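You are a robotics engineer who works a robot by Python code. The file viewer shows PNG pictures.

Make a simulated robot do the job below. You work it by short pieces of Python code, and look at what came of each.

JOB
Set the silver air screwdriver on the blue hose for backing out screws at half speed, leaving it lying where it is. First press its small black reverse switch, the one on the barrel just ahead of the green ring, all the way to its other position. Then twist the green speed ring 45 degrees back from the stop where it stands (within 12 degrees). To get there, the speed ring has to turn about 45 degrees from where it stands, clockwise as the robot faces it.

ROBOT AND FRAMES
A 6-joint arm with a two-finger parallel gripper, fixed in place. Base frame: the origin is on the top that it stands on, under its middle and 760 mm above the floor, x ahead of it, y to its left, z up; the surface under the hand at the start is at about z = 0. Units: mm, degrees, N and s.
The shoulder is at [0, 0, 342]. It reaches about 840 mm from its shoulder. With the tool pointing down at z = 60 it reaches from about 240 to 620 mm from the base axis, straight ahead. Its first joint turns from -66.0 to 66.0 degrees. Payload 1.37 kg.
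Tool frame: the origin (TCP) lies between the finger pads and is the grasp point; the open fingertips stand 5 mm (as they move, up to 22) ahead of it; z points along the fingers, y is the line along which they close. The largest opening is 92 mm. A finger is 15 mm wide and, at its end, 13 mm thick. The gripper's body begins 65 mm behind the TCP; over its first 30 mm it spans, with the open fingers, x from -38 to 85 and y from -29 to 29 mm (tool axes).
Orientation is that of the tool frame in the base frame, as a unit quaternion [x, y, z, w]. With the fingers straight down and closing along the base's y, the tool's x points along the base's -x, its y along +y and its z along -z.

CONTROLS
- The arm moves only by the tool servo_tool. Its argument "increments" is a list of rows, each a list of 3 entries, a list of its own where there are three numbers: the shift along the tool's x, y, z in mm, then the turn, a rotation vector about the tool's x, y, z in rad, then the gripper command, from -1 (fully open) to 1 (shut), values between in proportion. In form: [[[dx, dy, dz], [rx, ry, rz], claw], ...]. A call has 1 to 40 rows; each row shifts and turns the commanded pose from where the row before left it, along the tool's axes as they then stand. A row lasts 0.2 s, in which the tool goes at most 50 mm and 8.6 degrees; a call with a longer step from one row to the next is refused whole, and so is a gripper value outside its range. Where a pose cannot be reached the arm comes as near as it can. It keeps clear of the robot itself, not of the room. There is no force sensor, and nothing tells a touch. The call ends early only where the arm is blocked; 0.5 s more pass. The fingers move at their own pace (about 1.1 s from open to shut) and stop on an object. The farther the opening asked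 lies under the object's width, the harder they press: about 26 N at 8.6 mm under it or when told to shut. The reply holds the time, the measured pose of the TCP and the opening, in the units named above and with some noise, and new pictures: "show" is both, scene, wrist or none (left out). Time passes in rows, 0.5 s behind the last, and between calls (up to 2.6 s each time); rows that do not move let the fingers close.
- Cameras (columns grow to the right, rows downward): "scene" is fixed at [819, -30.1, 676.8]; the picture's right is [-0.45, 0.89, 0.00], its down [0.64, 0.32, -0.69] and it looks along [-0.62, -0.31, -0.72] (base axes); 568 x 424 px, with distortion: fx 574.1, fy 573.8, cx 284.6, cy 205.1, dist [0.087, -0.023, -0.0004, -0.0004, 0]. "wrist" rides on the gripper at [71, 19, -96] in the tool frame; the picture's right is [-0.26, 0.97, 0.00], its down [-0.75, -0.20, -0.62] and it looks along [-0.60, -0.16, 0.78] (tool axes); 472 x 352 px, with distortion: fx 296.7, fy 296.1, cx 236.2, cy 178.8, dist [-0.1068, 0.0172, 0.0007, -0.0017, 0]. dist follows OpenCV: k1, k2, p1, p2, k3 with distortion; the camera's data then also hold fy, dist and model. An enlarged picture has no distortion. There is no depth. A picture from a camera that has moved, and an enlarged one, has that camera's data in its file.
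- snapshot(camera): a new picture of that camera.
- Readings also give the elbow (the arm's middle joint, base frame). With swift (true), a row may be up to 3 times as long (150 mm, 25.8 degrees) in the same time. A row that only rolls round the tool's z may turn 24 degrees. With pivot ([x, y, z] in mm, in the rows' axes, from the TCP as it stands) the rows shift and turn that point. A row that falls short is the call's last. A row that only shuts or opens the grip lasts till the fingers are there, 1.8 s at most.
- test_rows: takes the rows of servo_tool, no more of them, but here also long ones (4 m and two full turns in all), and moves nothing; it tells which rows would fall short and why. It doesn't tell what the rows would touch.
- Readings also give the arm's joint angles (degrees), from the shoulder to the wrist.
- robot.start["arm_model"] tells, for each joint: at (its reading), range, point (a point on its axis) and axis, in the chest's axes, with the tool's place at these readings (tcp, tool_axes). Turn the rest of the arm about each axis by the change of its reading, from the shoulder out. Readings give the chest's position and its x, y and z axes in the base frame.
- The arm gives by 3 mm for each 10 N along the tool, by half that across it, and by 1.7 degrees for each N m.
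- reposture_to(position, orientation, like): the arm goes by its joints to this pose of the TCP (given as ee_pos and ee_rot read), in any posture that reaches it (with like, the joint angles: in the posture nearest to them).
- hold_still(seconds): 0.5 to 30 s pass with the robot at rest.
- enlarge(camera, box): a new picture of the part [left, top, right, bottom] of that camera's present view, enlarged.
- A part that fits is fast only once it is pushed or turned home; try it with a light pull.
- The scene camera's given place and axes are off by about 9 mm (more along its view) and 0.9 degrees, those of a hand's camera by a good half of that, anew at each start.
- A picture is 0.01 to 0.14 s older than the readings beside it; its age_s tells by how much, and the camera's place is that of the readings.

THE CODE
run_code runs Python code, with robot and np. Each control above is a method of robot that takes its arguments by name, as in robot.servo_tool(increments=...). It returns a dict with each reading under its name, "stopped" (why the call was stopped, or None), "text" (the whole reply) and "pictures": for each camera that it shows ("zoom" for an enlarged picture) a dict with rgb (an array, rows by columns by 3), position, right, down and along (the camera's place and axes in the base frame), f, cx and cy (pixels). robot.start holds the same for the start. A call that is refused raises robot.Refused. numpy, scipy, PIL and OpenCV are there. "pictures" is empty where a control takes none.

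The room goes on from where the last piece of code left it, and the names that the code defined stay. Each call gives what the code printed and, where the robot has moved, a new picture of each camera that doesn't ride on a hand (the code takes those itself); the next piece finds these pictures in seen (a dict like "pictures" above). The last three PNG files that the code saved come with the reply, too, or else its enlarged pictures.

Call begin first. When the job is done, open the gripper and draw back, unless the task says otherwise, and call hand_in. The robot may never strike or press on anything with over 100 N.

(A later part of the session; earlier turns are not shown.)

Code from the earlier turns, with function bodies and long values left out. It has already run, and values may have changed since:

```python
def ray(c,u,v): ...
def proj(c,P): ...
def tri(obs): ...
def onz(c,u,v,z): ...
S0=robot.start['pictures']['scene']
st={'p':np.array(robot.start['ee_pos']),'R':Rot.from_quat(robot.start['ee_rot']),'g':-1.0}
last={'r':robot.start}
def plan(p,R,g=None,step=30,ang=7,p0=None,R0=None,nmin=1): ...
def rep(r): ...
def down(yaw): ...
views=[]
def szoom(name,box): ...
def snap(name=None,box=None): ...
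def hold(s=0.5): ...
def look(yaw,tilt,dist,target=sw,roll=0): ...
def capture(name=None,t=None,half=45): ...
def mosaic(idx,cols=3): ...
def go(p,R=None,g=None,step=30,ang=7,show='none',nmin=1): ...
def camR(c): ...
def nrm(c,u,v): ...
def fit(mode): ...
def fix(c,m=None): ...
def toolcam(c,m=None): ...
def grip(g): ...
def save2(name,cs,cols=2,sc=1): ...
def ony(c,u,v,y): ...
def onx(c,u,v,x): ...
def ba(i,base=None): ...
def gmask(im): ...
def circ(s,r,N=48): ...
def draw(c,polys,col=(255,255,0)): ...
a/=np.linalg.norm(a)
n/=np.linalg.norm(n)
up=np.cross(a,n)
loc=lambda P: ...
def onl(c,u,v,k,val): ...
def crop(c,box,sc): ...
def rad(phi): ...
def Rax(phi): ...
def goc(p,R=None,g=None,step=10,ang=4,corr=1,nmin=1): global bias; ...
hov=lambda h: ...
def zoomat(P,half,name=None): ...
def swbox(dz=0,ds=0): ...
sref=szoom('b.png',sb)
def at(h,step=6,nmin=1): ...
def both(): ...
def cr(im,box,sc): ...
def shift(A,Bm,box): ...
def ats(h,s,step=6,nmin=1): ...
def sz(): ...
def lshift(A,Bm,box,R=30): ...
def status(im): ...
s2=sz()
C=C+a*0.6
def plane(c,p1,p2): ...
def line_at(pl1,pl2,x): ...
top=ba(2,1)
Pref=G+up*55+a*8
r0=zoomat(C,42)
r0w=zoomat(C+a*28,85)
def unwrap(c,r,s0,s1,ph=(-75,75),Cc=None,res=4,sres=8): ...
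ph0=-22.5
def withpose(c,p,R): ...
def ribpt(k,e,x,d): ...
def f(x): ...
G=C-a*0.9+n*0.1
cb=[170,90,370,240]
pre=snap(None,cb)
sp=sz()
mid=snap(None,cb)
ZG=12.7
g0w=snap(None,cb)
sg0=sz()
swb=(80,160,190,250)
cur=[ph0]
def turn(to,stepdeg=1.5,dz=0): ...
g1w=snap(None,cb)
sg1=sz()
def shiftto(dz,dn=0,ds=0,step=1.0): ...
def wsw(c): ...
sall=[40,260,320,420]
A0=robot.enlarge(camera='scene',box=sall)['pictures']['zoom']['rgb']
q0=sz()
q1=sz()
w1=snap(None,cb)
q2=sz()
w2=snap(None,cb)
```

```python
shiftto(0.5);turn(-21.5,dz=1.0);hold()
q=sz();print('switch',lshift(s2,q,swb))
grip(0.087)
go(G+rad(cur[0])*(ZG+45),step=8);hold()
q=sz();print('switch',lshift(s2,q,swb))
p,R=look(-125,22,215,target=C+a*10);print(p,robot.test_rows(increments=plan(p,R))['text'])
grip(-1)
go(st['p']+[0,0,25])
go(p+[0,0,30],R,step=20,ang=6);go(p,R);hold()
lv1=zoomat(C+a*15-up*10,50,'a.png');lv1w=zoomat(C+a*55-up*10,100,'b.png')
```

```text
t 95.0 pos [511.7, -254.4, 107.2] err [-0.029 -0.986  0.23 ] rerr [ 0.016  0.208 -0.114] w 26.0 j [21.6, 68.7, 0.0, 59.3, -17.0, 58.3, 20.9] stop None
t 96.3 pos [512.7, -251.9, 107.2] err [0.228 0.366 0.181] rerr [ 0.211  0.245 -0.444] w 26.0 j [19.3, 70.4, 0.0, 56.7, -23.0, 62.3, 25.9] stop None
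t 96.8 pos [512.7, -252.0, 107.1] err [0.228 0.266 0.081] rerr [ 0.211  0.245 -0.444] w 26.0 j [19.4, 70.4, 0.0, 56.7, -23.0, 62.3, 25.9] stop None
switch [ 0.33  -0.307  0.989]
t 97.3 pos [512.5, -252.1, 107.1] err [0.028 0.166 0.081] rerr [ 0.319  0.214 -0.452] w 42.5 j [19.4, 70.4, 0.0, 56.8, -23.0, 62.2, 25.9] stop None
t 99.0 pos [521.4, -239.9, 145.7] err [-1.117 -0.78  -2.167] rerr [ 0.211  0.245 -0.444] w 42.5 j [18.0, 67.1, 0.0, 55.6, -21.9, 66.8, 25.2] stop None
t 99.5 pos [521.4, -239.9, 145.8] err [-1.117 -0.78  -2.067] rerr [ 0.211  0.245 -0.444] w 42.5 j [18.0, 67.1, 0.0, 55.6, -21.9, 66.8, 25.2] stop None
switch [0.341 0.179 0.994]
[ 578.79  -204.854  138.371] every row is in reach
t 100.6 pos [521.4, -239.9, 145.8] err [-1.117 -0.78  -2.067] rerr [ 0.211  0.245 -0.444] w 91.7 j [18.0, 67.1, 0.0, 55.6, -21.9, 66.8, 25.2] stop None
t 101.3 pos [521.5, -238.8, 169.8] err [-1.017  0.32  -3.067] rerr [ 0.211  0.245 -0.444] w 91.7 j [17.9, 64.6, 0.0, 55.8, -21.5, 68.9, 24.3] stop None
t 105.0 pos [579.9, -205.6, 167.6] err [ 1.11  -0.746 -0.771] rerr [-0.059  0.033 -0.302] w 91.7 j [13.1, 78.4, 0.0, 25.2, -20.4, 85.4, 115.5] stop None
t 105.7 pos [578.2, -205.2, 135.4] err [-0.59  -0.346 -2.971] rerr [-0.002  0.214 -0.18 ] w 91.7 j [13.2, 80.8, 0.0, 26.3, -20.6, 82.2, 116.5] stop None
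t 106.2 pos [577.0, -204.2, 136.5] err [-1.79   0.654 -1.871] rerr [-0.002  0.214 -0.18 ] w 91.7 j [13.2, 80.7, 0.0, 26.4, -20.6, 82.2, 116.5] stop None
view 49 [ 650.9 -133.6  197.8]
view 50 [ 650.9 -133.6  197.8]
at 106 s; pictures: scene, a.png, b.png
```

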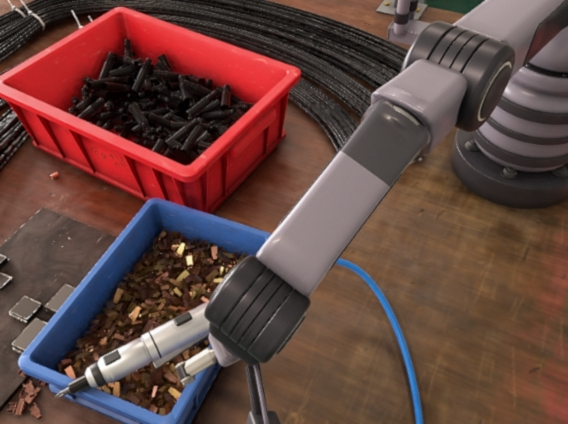

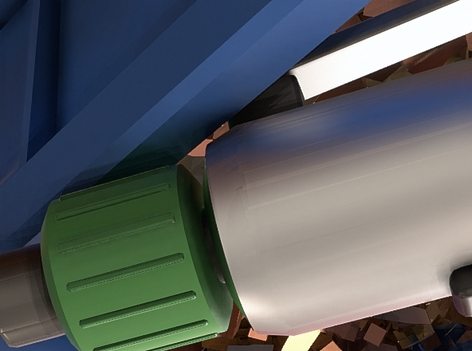

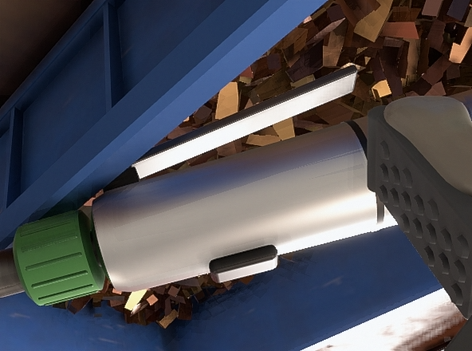

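```python
t6=np.cross(rad(6.5),a)  # lateral (+n side) in the barrel's frame
B6=np.stack([a,t6,rad(6.5)]);print(B6)
def on6(c,u,v,k,val):
    o,w=ray(c,u,v);o=B6@(o-C);w=B6@w;return o+w*(val-o[k])/w[k]
L1=withpose(views[49],*views[49]['cmd']);L1w=withpose(views[50],*views[50]['cmd'])
save2('a.png',[cr(views[18]['rgb'],[160,105,340,200],6)],cols=1)
save2('b.png',[cr(views[49]['rgb'],[150,40,370,190],5)],cols=1)
for w_ in (4,5,6,7):
    print(w_,'tip',on6(lv1w,355,64,1,w_),on6(lv1w,358,73,1,w_),'far',on6(lv1w,352,92,1,-w_),'root',on6(lv1,290,72,1,w_),on6(lv1,296,79,1,w_),'v18',on6(ba(18),178,141,1,-w_),on6(ba(18),262,134,1,-w_))
print('switch check',on6(lv1w,245,268,2,19.7))
```

```text
[[ 0.84  -0.542 -0.032]
 [ 0.542  0.833  0.113]
 [-0.035 -0.112  0.993]]
4 tip [100.916   4.    -34.447] [100.691   4.    -31.017] far [ 99.415  -4.    -30.083] root [ 27.487   4.    -22.365] [ 28.132   4.    -20.872] v18 [ 98.689  -4.    -34.316] [ 23.466  -4.    -22.866]
5 tip [100.594   5.    -33.781] [100.369   5.    -30.37 ] far [ 99.716  -5.    -30.698] root [ 27.566   5.    -21.764] [ 28.207   5.    -20.279] v18 [ 98.209  -5.    -33.222] [ 23.416  -5.    -21.837]
6 tip [100.271   6.    -33.115] [100.048   6.    -29.722] far [100.018  -6.    -31.314] root [ 27.644   6.    -21.164] [ 28.281   6.    -19.687] v18 [ 97.728  -6.    -32.128] [ 23.366  -6.    -20.809]
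7 tip [ 99.949   7.    -32.448] [ 99.727   7.    -29.075] far [100.319  -7.    -31.93 ] root [ 27.722   7.    -20.564] [ 28.356   7.    -19.095] v18 [ 97.248  -7.    -31.034] [ 23.316  -7.    -19.781]
switch check [52.25   0.325 19.7  ]
at 106 s; pictures: a.png, b.png
```

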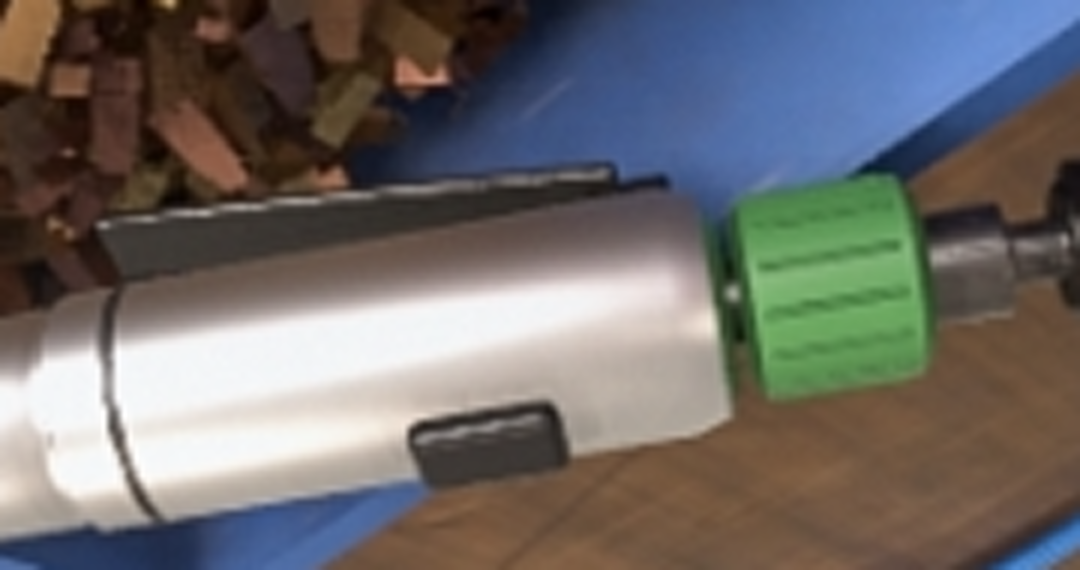

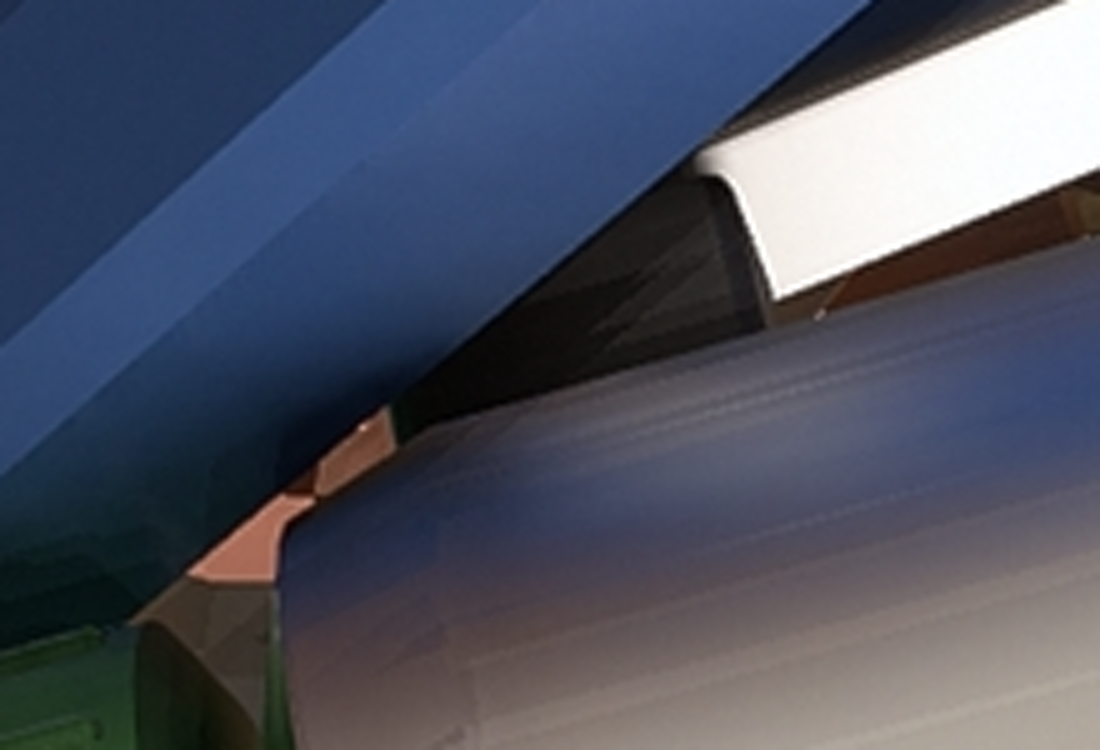

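```python
for z_ in (79,80,81):
    print(z_,'lv1',[loc(onz(lv1,*uv,z_)) for uv in [(178,164),(229,121),(324,40)]],'top',[loc(onz(top,*uv,z_)) for uv in [(118,0),(172,43),(305,158),(400,232)]])
    print('   r0w',[loc(onz(c_,*uv,z_)) for c_ in [withpose(views[40],*views[40]['cmd'])] for uv in [((1180-708)/1.5,192/1.5),((1400-708)/1.5,365/1.5)]])
print('block rear',on6(lv1,229,125,1,5),on6(lv1,229,125,1,-5),on6(ba(18),271,135,1,-5))
go(st['p']+[0,0,35],step=12)
ph0=-25
go(G+rad(ph0)*(ZG+60),Rax(ph0),step=20,ang=6)
go(G+rad(ph0)*(ZG+30),Rax(ph0),g=0.087,step=8);hold()
c=zoomat(C+a*15,90,'a.png')
```

```text
79 lv1 [array([  6.661,   0.861, -14.975]), array([ 17.045,   8.474, -14.643]), array([ 34.391,  21.357, -14.087])] top [array([-23.512, -19.85 , -15.941]), array([ -9.822,  -9.771, -15.503]), array([ 31.137,  17.921, -14.192]), array([ 62.831,  41.561, -13.177])]
   r0w [array([ 27.373,  19.778, -14.312]), array([ 67.395,  49.281, -13.031])]
80 lv1 [array([  6.949,   2.297, -13.966]), array([ 17.249,   9.847, -13.636]), array([ 34.452,  22.625, -13.085])] top [array([-23.925, -19.724, -14.954]), array([-10.305,  -9.697, -14.518]), array([ 30.445,  17.855, -13.213]), array([ 61.978,  41.374, -12.204])]
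   r0w [array([ 26.858,  19.74 , -13.328]), array([ 66.643,  49.069, -12.054])]
81 lv1 [array([  7.237,   3.732, -12.956]), array([ 17.452,  11.221, -12.629]), array([ 34.513,  23.893, -12.083])] top [array([-24.339, -19.598, -13.967]), array([-10.788,  -9.622, -13.533]), array([ 29.753,  17.789, -12.235]), array([ 61.124,  41.188, -11.23 ])]
   r0w [array([ 26.344,  19.703, -12.344]), array([ 65.89 ,  48.856, -11.078])]
block rear [ 16.675   5.    -15.843] [ 15.295  -5.    -21.521] [ 16.215  -5.    -18.741]
t 107.1 pos [577.6, -204.2, 171.4] err [-1.19   0.654 -1.971] rerr [-0.002  0.214 -0.18 ] w 91.7 j [13.2, 77.5, 0.0, 26.5, -20.4, 85.1, 115.4] stop None
t 110.7 pos [529.1, -232.3, 159.1] err [ 1.06  -1.014 -0.964] rerr [ 0.092 -0.106 -0.262] w 91.7 j [16.1, 67.4, 0.0, 53.0, -24.7, 70.7, 27.2] stop None
t 111.9 pos [520.6, -240.3, 131.2] err [ 0.168  1.165 -1.689] rerr [ 0.092 -0.106 -0.262] w 42.3 j [17.1, 69.2, 0.0, 55.1, -25.6, 66.9, 28.1] stop None
t 112.4 pos [520.7, -240.4, 131.5] err [ 0.268  1.065 -1.389] rerr [ 0.092 -0.106 -0.262] w 42.3 j [17.1, 69.2, 0.0, 55.1, -25.6, 66.9, 28.1] stop None
view 51 [ 493.9 -155.9  211.1]
at 112 s; pictures: scene, a.png
```

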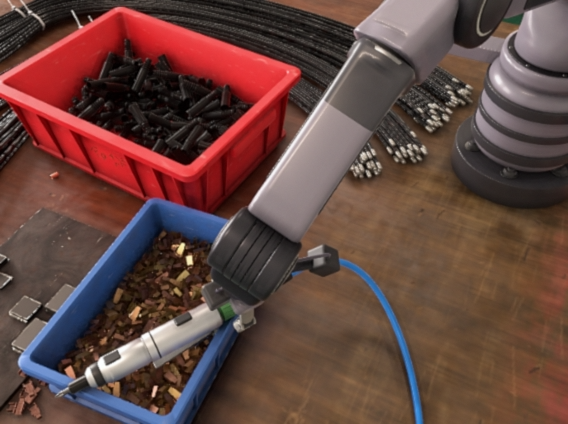

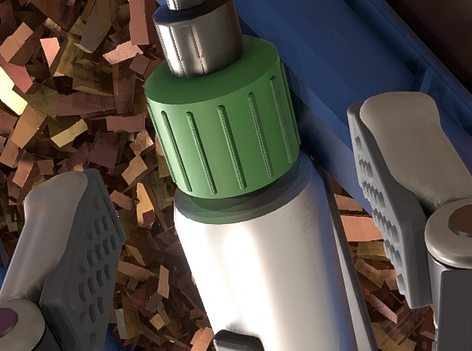

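```python
G=C-a*0.6+n*0.2+up*0.5
ZG=13.0
cur=[ph0]
go(G+rad(ph0)*ZG,Rax(ph0),step=4);hold()
grip(0.3);grip(0.6);hold()
cb2=[150,85,410,279]
def look2():
    c=snap(None,cb2);s=sz();print('   scene switch',lshift(s2,s,swb));return c,s
h0,hs0=look2()
G=G+n*2.0
go(G+rad(ph0)*ZG,Rax(ph0),step=0.7);hold()
h1,hs1=look2()
turn(-17.5,dz=0);hold()
h2,hs2=look2()
save2('a.png',[h0,h1,h2],cols=3);save2('b.png',[hs0,hs1,hs2],cols=3,sc=0.85)
```

```text
t 114.4 pos [511.6, -250.4, 103.8] err [-1.619  1.23  -2.676] rerr [-0.016 -0.075 -0.254] w 42.3 j [18.3, 71.4, 0.0, 56.0, -26.5, 63.7, 28.7] stop None
t 114.9 pos [511.7, -250.3, 104.0] err [-1.519  1.33  -2.476] rerr [ 0.123  0.001 -0.286] w 42.3 j [18.3, 71.4, 0.0, 56.1, -26.5, 63.7, 28.7] stop None
t 115.6 pos [514.5, -249.5, 103.6] err [ 1.281  2.13  -2.876] rerr [ 0.472  0.299 -0.127] w 33.0 j [18.1, 71.7, 0.0, 55.4, -26.1, 64.4, 28.2] stop None
t 116.6 pos [512.7, -250.0, 107.2] err [-0.519  1.63   0.724] rerr [0.311 0.138 0.036] w 26.3 j [18.1, 71.3, 0.0, 55.8, -26.3, 64.1, 28.2] stop None
t 117.1 pos [512.7, -250.0, 107.2] err [-0.519  1.63   0.724] rerr [0.311 0.138 0.036] w 26.3 j [18.1, 71.3, 0.0, 55.8, -26.3, 64.1, 28.2] stop None
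view 52 [ 486.6 -165.   187.1]
   scene switch [ 0.686 -1.807  0.863]
t 118.1 pos [512.8, -249.9, 107.2] err [-1.504  0.05   0.724] rerr [ 0.028  0.456 -0.016] w 26.3 j [18.0, 71.5, 0.0, 55.5, -26.6, 64.4, 28.4] stop None
t 118.6 pos [512.8, -249.9, 107.2] err [-1.504  0.05   0.724] rerr [-0.11   0.379  0.016] w 26.3 j [18.0, 71.5, 0.0, 55.5, -26.6, 64.5, 28.4] stop None
view 53 [ 487.3 -164.2  187.3]
   scene switch [ 0.724 -1.902  0.866]
t 119.9 pos [512.9, -250.9, 106.4] err [-0.561  0.392 -0.692] rerr [-0.018  0.289 -0.408] w 26.3 j [20.5, 69.5, 0.0, 58.1, -19.4, 59.9, 23.4] stop None
t 120.4 pos [512.9, -250.8, 106.5] err [-0.561  0.492 -0.592] rerr [ 0.052  0.132 -0.507] w 26.3 j [20.5, 69.5, 0.0, 58.2, -19.4, 59.8, 23.4] stop None
view 54 [ 483.3 -174.3  193.4]
   scene switch [1.374 0.208 0.977]
at 120 s; pictures: scene, a.png, b.png
```

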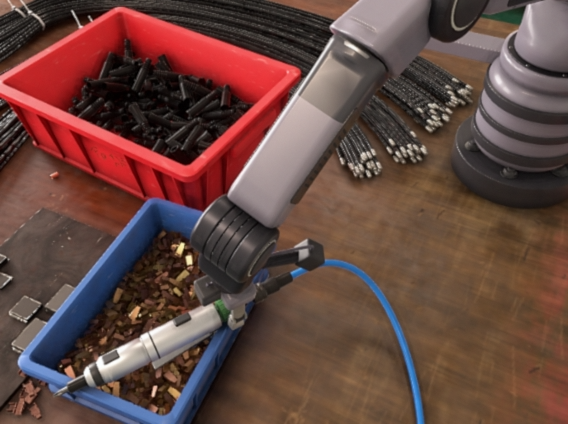

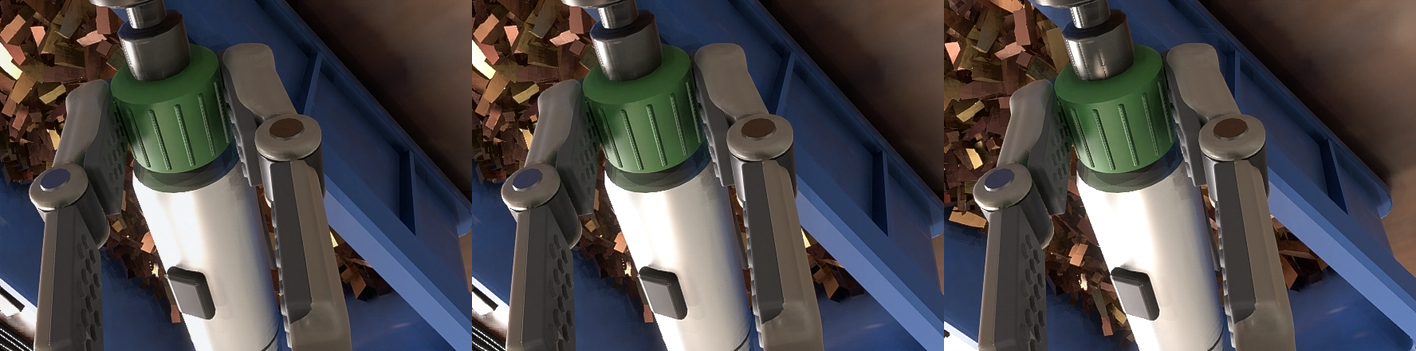

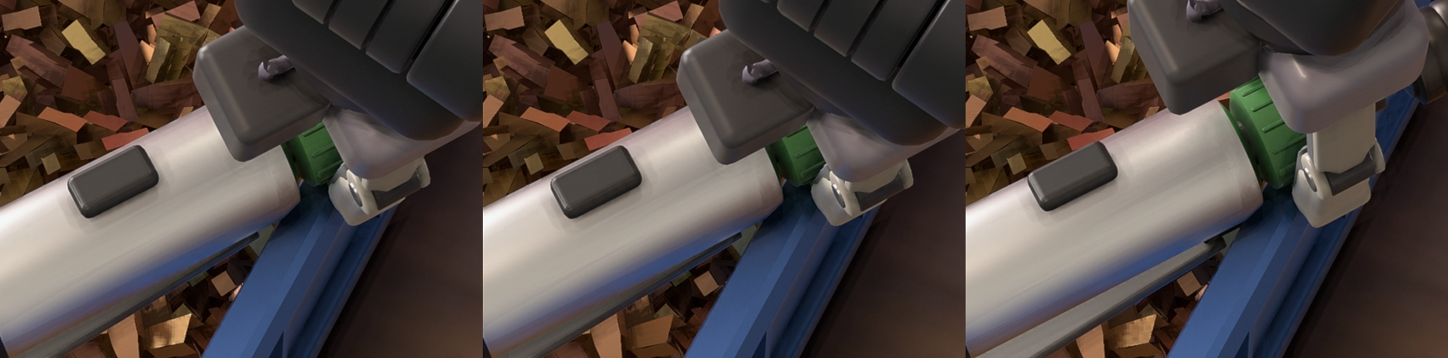

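```python
def rel(c):
    x,y,m=shift(h0['rgb'],c['rgb'],(160,258,222,328));xr,yr,mr=shift(h0['rgb'],c['rgb'],(130,95,215,165))
    print('   wrist switch px',x,y,m,'ring px',xr,yr,mr);return x
def binchk():
    im=robot.enlarge(camera='scene',box=sall)['pictures']['zoom']['rgb']
    print('   bin',shift(A0,im,(190,330,330,410)),'nose',shift(A0,im,(25,255,130,335)));return im
rel(h1);rel(h2)
hs=[];ss=[]
for to in (-11.5,-5.5):
    turn(to);hold();c,s=look2();x=rel(c);binchk();hs.append(c);ss.append(s)
save2('a.png',hs,sc=1.5);save2('b.png',ss,sc=1.2)
```

```text
wrist switch px -0.0 0.03 0.997 ring px -0.02 0.08 0.994
   wrist switch px 0.15 0.64 0.967 ring px -0.09 0.32 0.961
t 121.5 pos [511.4, -253.4, 106.1] err [-1.355 -0.996 -1.332] rerr [-0.403  0.499 -0.312] w 26.3 j [22.4, 68.2, 0.0, 60.1, -13.9, 56.7, 18.8] stop None
t 122.0 pos [511.5, -253.4, 106.1] err [-1.255 -0.996 -1.332] rerr [-0.408  0.488 -0.422] w 26.3 j [22.4, 68.2, 0.0, 60.1, -13.8, 56.7, 18.8] stop None
view 55 [ 476.8 -183.4  199.2]
   scene switch [1.63  1.043 0.96 ]
   wrist switch px 2.47 0.94 0.912 ring px -0.07 0.32 0.939
   bin (np.float32(-0.63), np.float32(-0.48), 0.978) nose (np.float32(-3.25), np.float32(-1.67), 0.94)
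t 123.1 pos [512.1, -254.3, 106.7] err [ 0.069 -0.762 -0.933] rerr [-0.337  0.327 -0.512] w 26.3 j [24.5, 67.2, 0.0, 61.8, -7.0, 54.1, 13.0] stop None
t 123.6 pos [512.1, -254.3, 106.7] err [ 0.069 -0.762 -0.933] rerr [-0.227  0.295 -0.516] w 26.3 j [24.5, 67.2, 0.0, 61.8, -6.8, 54.0, 12.9] stop None
view 56 [ 470.  -192.2  202.3]
   scene switch [1.756 0.859 0.962]
   wrist switch px 8.6 2.06 0.722 ring px 0.03 0.02 0.929
   bin (np.float32(-0.62), np.float32(-0.47), 0.982) nose (np.float32(-3.64), np.float32(-1.86), 0.933)
at 124 s; pictures: scene, a.png, b.png
```

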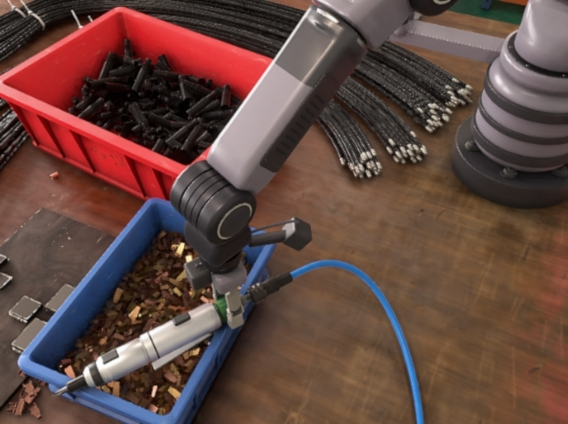

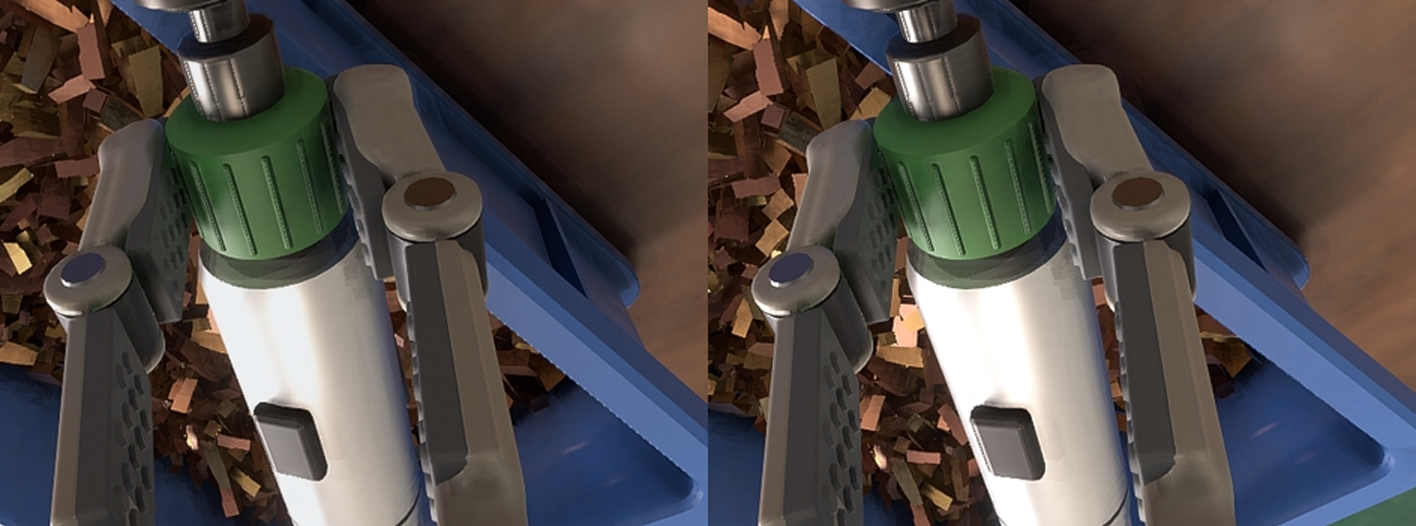

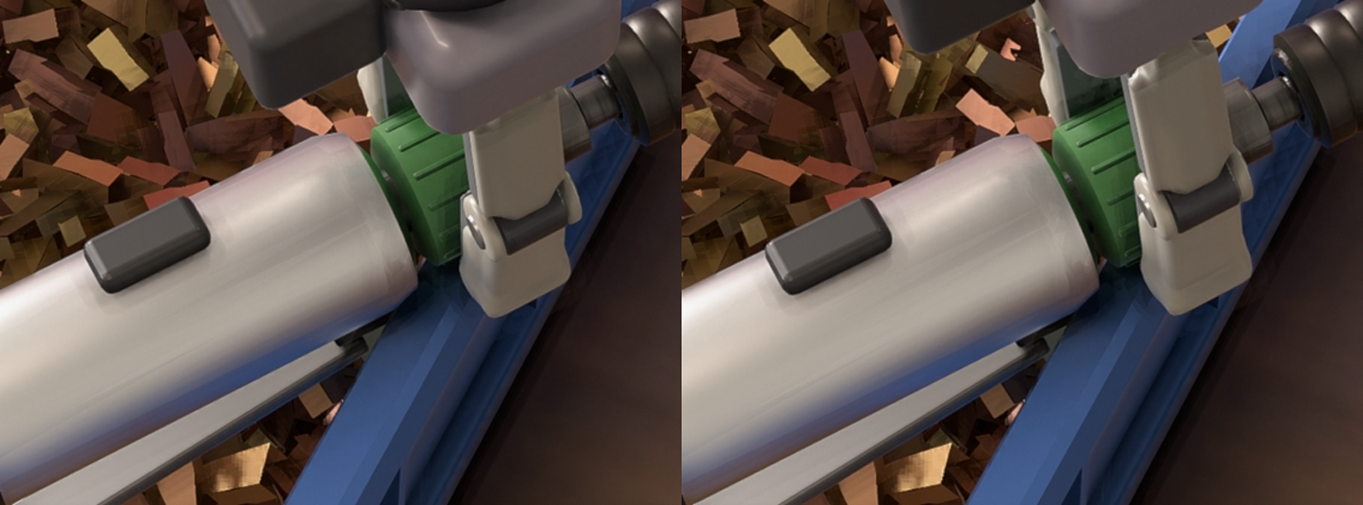

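```python
print(robot.test_rows(increments=plan(G+rad(32)*ZG,Rax(32)))['text'])
hs=[];ss=[];trk=[]
for to in (3,11,19):
    turn(to);hold();c,s=look2();xr=shift(h0['rgb'],c['rgb'],(130,95,215,165));print('   ring px',xr);binchk();hs.append(c);ss.append(s)
save2('a.png',hs,cols=3);save2('b.png',ss,cols=3,sc=0.85)
```

```text
every row is in reach
t 125.1 pos [510.7, -255.1, 106.8] err [-0.287  0.057 -0.875] rerr [-0.253  0.216 -0.483] w 26.3 j [27.6, 66.4, 0.0, 63.5, 3.7, 51.8, 3.4] stop None
t 125.6 pos [510.7, -255.1, 106.8] err [-0.287  0.057 -0.875] rerr [-0.143  0.184 -0.484] w 26.3 j [27.6, 66.4, 0.0, 63.5, 3.7, 51.8, 3.4] stop None
view 57 [ 462.1 -206.9  206.1]
   scene switch [1.484 0.402 0.97 ]
   ring px (np.float32(0.15), np.float32(0.54), 0.875)
   bin (np.float32(-0.62), np.float32(-0.42), 0.98) nose (np.float32(-3.03), np.float32(-1.6), 0.945)
t 127.0 pos [510.1, -256.1, 107.3] err [ 0.096  0.566 -0.154] rerr [-0.372  0.136 -0.462] w 26.3 j [30.4, 66.3, 0.0, 64.4, 13.7, 51.3, -5.7] stop None
t 127.5 pos [510.2, -256.0, 107.3] err [ 0.196  0.666 -0.154] rerr [-0.362  0.135 -0.495] w 26.3 j [30.4, 66.3, 0.0, 64.4, 13.8, 51.3, -5.7] stop None
view 58 [ 452.8 -219.3  206. ]
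   scene switch [1.608 0.613 0.969]
   ring px (np.float32(0.07), np.float32(0.14), 0.827)
   bin (np.float32(-0.62), np.float32(-0.41), 0.98) nose (np.float32(-3.32), np.float32(-1.65), 0.937)
t 129.1 pos [507.5, -258.3, 105.7] err [-1.541 -0.171 -1.285] rerr [-0.059  0.055 -0.549] w 26.3 j [33.3, 67.1, 0.0, 64.5, 23.9, 52.8, -14.9] stop None
t 129.6 pos [507.5, -258.3, 105.7] err [-1.541 -0.171 -1.285] rerr [-0.059  0.055 -0.549] w 26.3 j [33.3, 67.1, 0.0, 64.5, 23.9, 52.8, -14.9] stop None
view 59 [ 445.3 -232.   204.5]
   scene switch [1.611 0.577 0.964]
   ring px (np.float32(0.11), np.float32(0.01), 0.774)
   bin (np.float32(-0.59), np.float32(-0.4), 0.982) nose (np.float32(-3.37), np.float32(-1.7), 0.937)
at 130 s; pictures: scene, a.png, b.png
```

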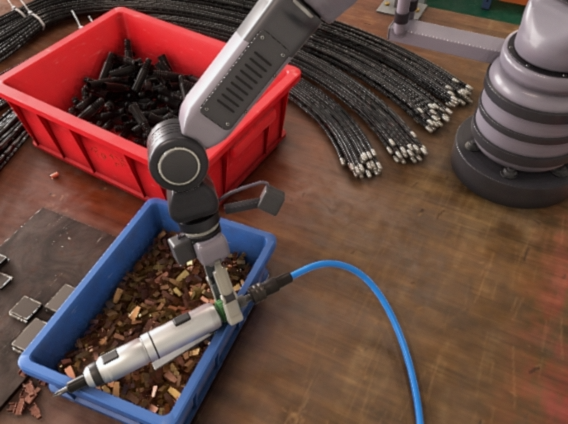

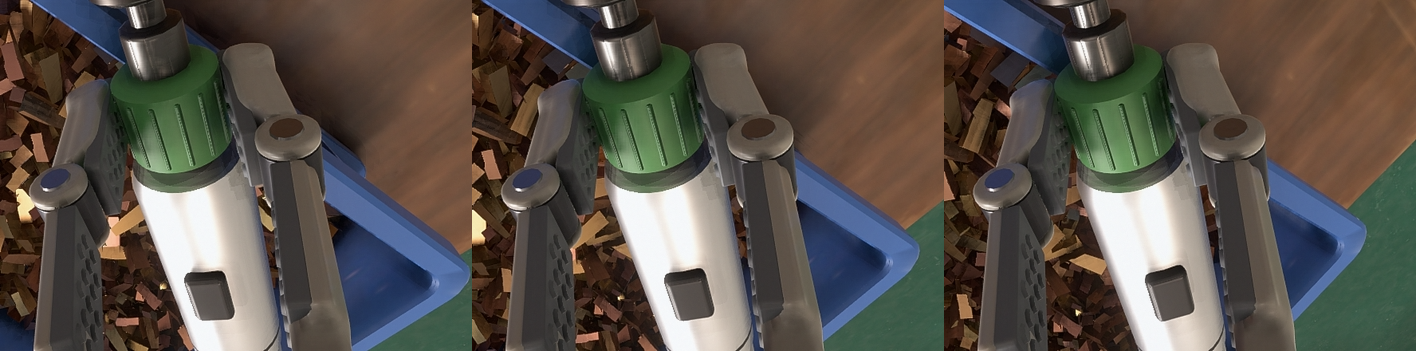

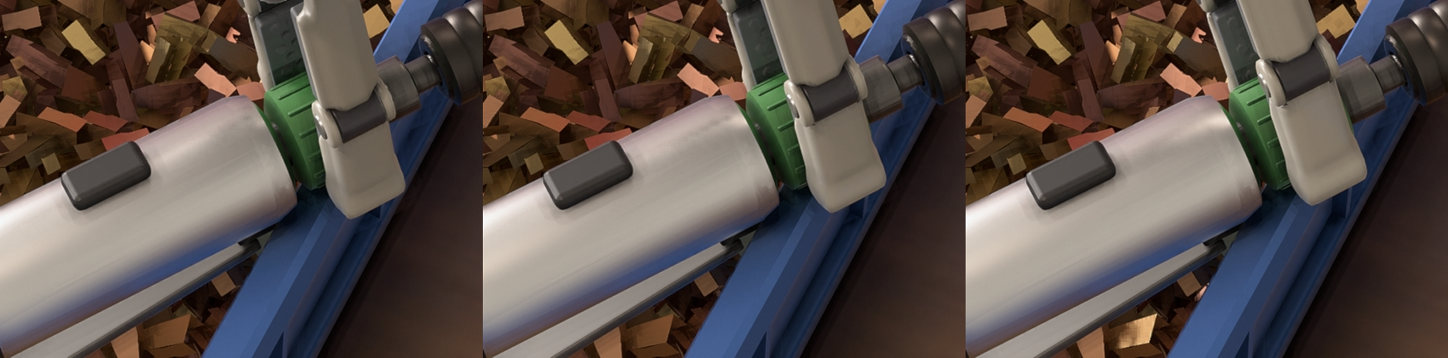

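```python
turn(30.5,stepdeg=1.2);hold();h9,hs9=look2();print('   ring px',shift(h0['rgb'],h9['rgb'],(130,95,215,165)));binchk()
save2('a.png',[cr(h0['rgb'],[120,200,290,345],4),cr(h9['rgb'],[120,200,290,345],4)]);save2('b.png',[h0,h9],sc=1.5)
```

```text
t 131.8 pos [507.5, -260.9, 103.9] err [-0.229 -0.802 -1.995] rerr [-0.303  0.402 -0.426] w 26.3 j [37.0, 69.3, 0.0, 63.1, 36.1, 57.6, -25.6] stop None
t 132.3 pos [507.5, -260.9, 103.9] err [-0.229 -0.802 -1.995] rerr [-0.197  0.371 -0.419] w 26.3 j [37.0, 69.3, 0.0, 63.1, 36.2, 57.6, -25.6] stop None
view 60 [ 433.3 -250.2  200.4]
   scene switch [1.727 0.821 0.958]
   ring px (np.float32(0.14), np.float32(-0.1), 0.682)
   bin (np.float32(-0.6), np.float32(-0.36), 0.98) nose (np.float32(-3.65), np.float32(-1.81), 0.933)
at 132 s; pictures: scene, a.png, b.png
```

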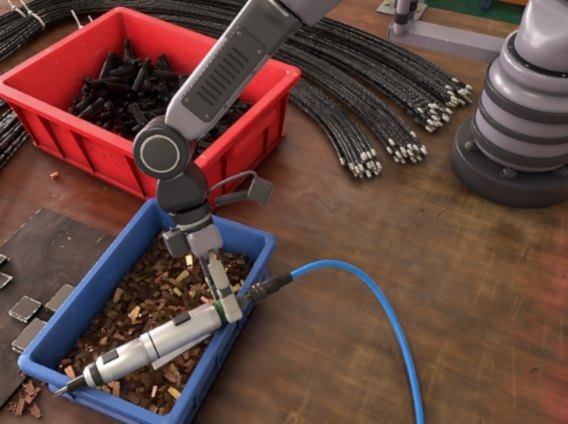

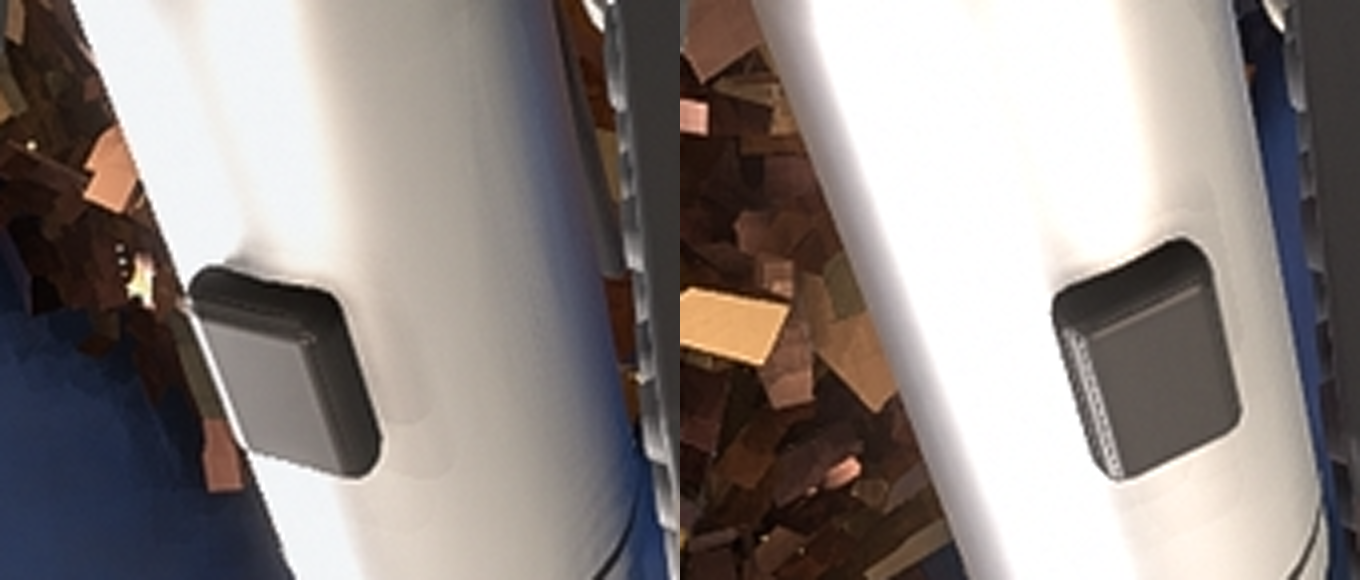

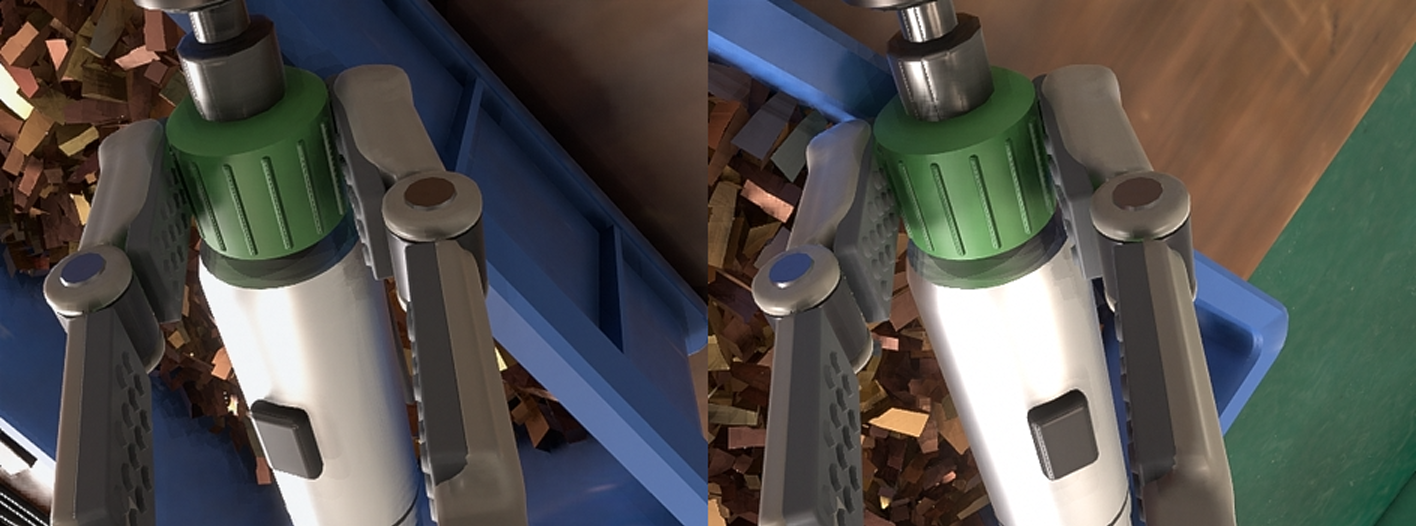

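```python
def ang_tool(c,u,v,r=19.7,z0=13.0,y0=0):
    o,w=ray(toolcam(c),u,v);o2=o[1:]-[y0,z0];w2=w[1:]
    A=w2@w2;Bq=2*o2@w2;Cq=o2@o2-r*r;t=(-Bq-np.sqrt(Bq*Bq-4*A*Cq))/(2*A);P=o+t*w
    return np.degrees(np.arctan2(-(P[1]-y0),-(P[2]-z0))),-P[0]
a0=ang_tool(h0,187,297);a9=ang_tool(h9,240,295);print(a0,a9,'ring turned',a0[0]-a9[0])
```

```text
(np.float64(29.876969108632416), np.float64(55.53610353273463)) (np.float64(-16.02122542644814), np.float64(56.42681291360255)) ring turned 45.898194535080556
at 132 s; pictures: none, as the robot has not moved
```

```python
grip(0.3);grip(0.1)
go(G+rad(cur[0])*(ZG+45),step=6)
go(Pref+[0,0,5],Rax(0),g=-1,step=8,ang=4);go(Pref,Rax(0));hold()
r1=zoomat(C,42);r1w=zoomat(C+a*28,85);r1x=zoomat(C+a*30,105)
save2('a.png',[r0,r1,r0w,r1w],sc=1.5)
sf=sz();save2('b.png',[sref['rgb'],sf],sc=1.2)
```

```text
t 132.8 pos [508.0, -259.5, 105.4] err [ 0.271  0.598 -0.495] rerr [-0.083 -0.051  0.065] w 32.3 j [36.9, 69.4, 0.0, 63.1, 36.6, 57.7, -26.4] stop None
t 133.4 pos [506.3, -259.7, 103.7] err [-1.429  0.398 -2.195] rerr [ 0.061  0.052 -0.005] w 41.7 j [37.0, 69.3, 0.0, 63.6, 36.8, 57.4, -26.8] stop None
t 135.5 pos [495.8, -278.4, 141.9] err [-0.582  1.558 -2.749] rerr [-0.083 -0.051  0.065] w 41.7 j [39.2, 65.6, 0.0, 63.3, 34.7, 61.6, -25.7] stop None
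t 137.5 pos [516.6, -259.9, 151.9] err [-0.22   0.833 -2.061] rerr [-0.04   0.092 -0.283] w 92.1 j [26.7, 63.0, 0.0, 60.7, 0.2, 58.2, 6.3] stop None
t 138.0 pos [516.8, -259.3, 148.0] err [-0.02   1.433 -0.961] rerr [ 0.005 -0.161 -0.286] w 92.1 j [26.8, 63.5, 0.0, 60.7, 0.2, 57.6, 6.3] stop None
t 138.5 pos [516.7, -259.3, 148.0] err [-0.12   1.433 -0.961] rerr [ 0.037 -0.051 -0.286] w 92.1 j [26.8, 63.5, 0.0, 60.7, 0.3, 57.6, 6.3] stop None
view 61 [ 470.4 -207.1  245.5]
view 62 [ 470.4 -207.1  245.5]
view 63 [ 470.4 -207.1  245.5]
at 139 s; pictures: scene, a.png, b.png
```

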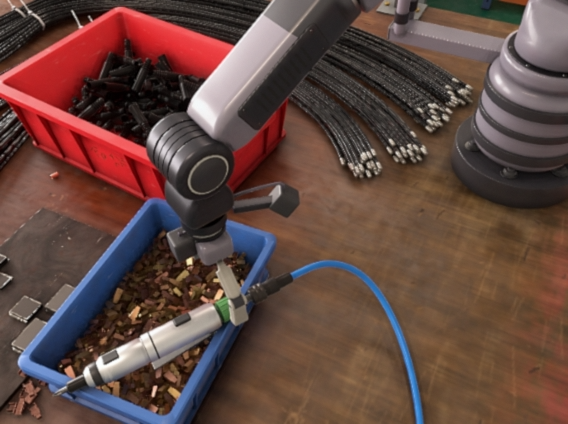

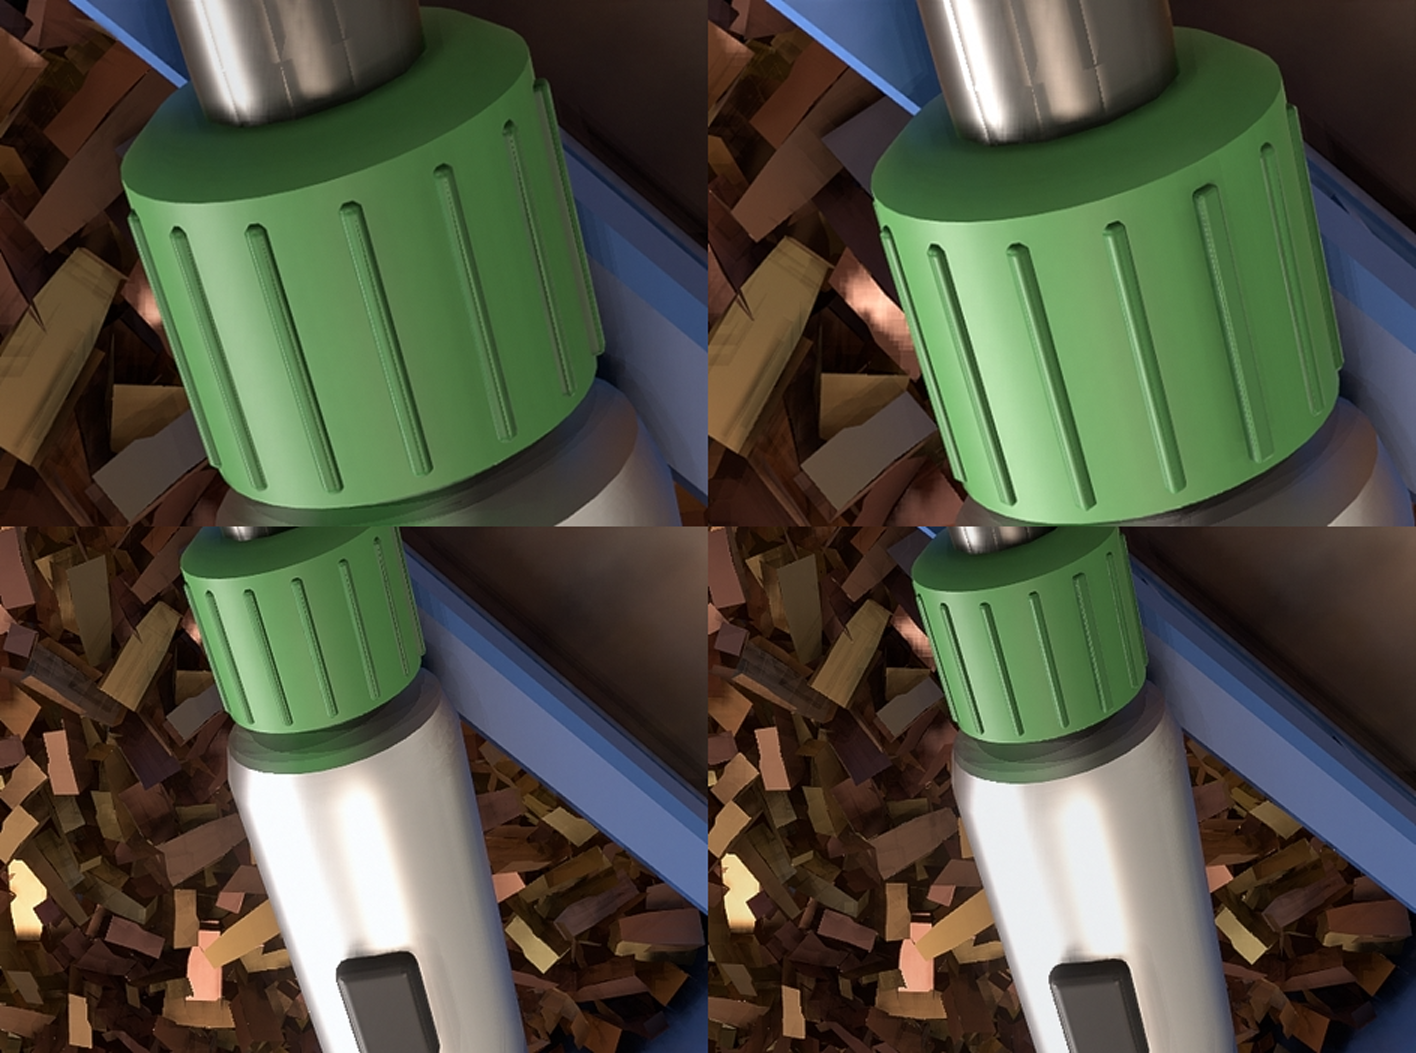

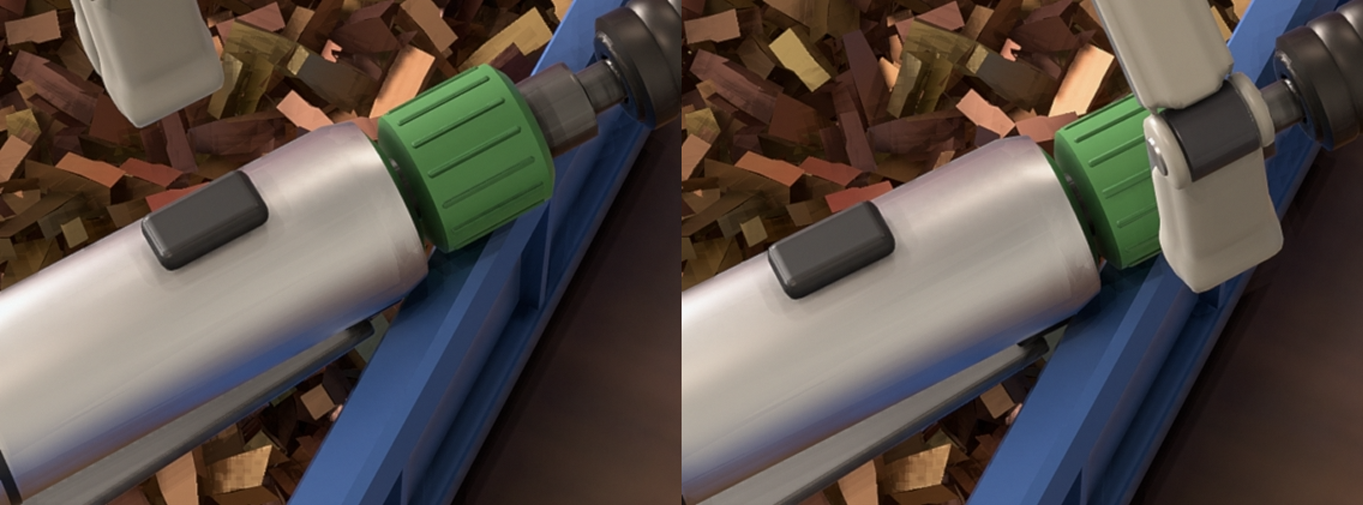

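```python
go(st['p']+[0,0,70],step=15)
go([420,-240,310],down(-15),step=25,ang=5)
hold(3)
sf=sz()
sw_=lshift(sref['rgb'],sf,(115,150,228,228),R=80);br=lshift(sref['rgb'],sf,(290,100,360,240),R=40)
print('switch',sw_,'barrel',br,'switch travel',sw_[0]-br[0])
im=binchk()
save2('a.png',[sref['rgb'],sf],sc=1.2)
fin=robot.snapshot(camera='scene')['pictures']['scene']['rgb']
save2('b.png',[S0['rgb'],fin],sc=1.2)
```

```text
t 140.0 pos [518.1, -260.0, 216.3] err [ 1.28   0.733 -2.661] rerr [ 0.005 -0.161 -0.286] w 92.1 j [26.7, 57.7, 0.0, 58.4, 0.2, 65.7, 6.4] stop None
t 141.5 pos [420.9, -238.9, 310.2] err [0.9 1.1 0.2] rerr [ 0.356  0.069 -0.288] w 92.1 j [29.7, 34.1, 0.0, 86.5, 0.3, 59.6, -14.5] stop None
t 144.5 pos [421.2, -239.0, 310.0] err [1.2 1.  0. ] rerr [ 0.371  0.182 -0.401] w 92.1 j [29.7, 34.2, 0.0, 86.3, 0.3, 59.7, -14.3] stop None
switch [10.155 -0.296  0.94 ] barrel [ 2.34  -1.65   0.966] switch travel 7.815067702890143
   bin (np.float32(-0.6), np.float32(-0.37), 0.98) nose (np.float32(-3.48), np.float32(-1.71), 0.933)
at 145 s; pictures: scene, a.png, b.png
```

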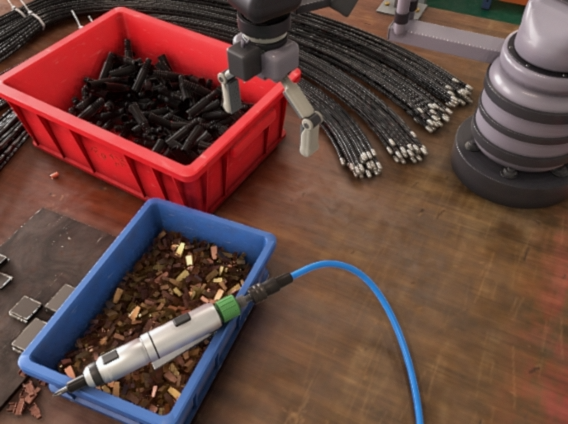

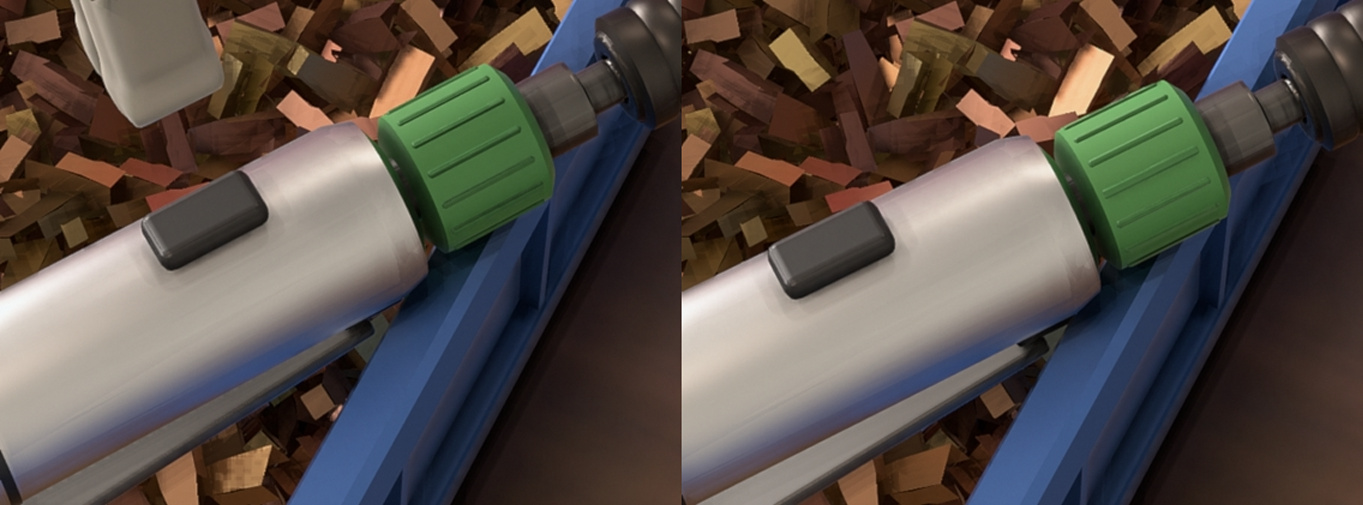

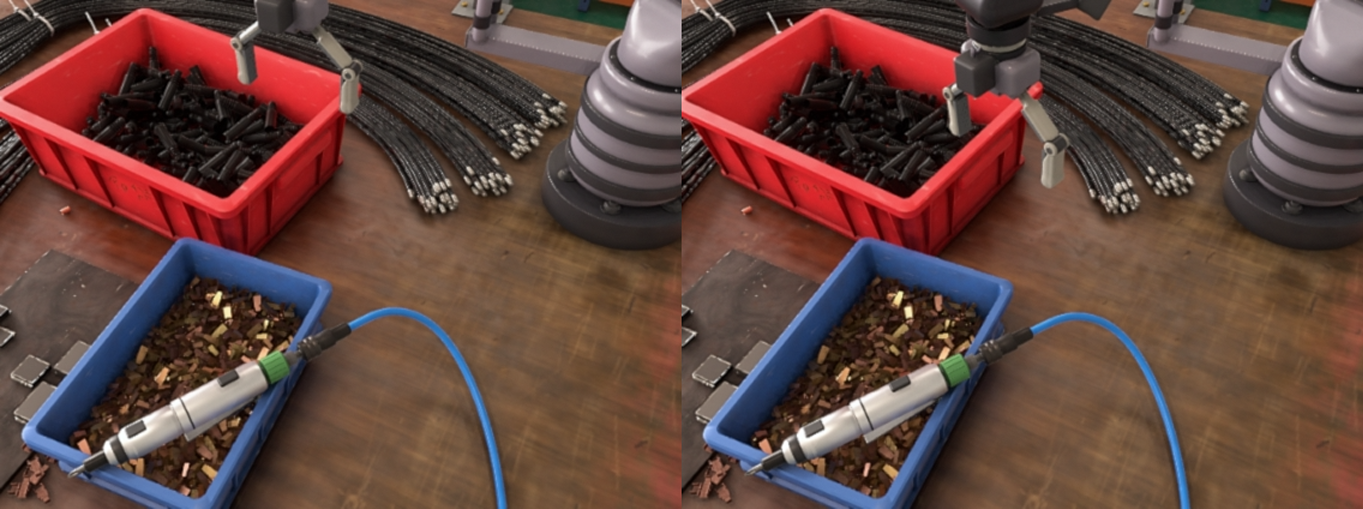

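Request:
hand_in()

```text
Handed in.
```

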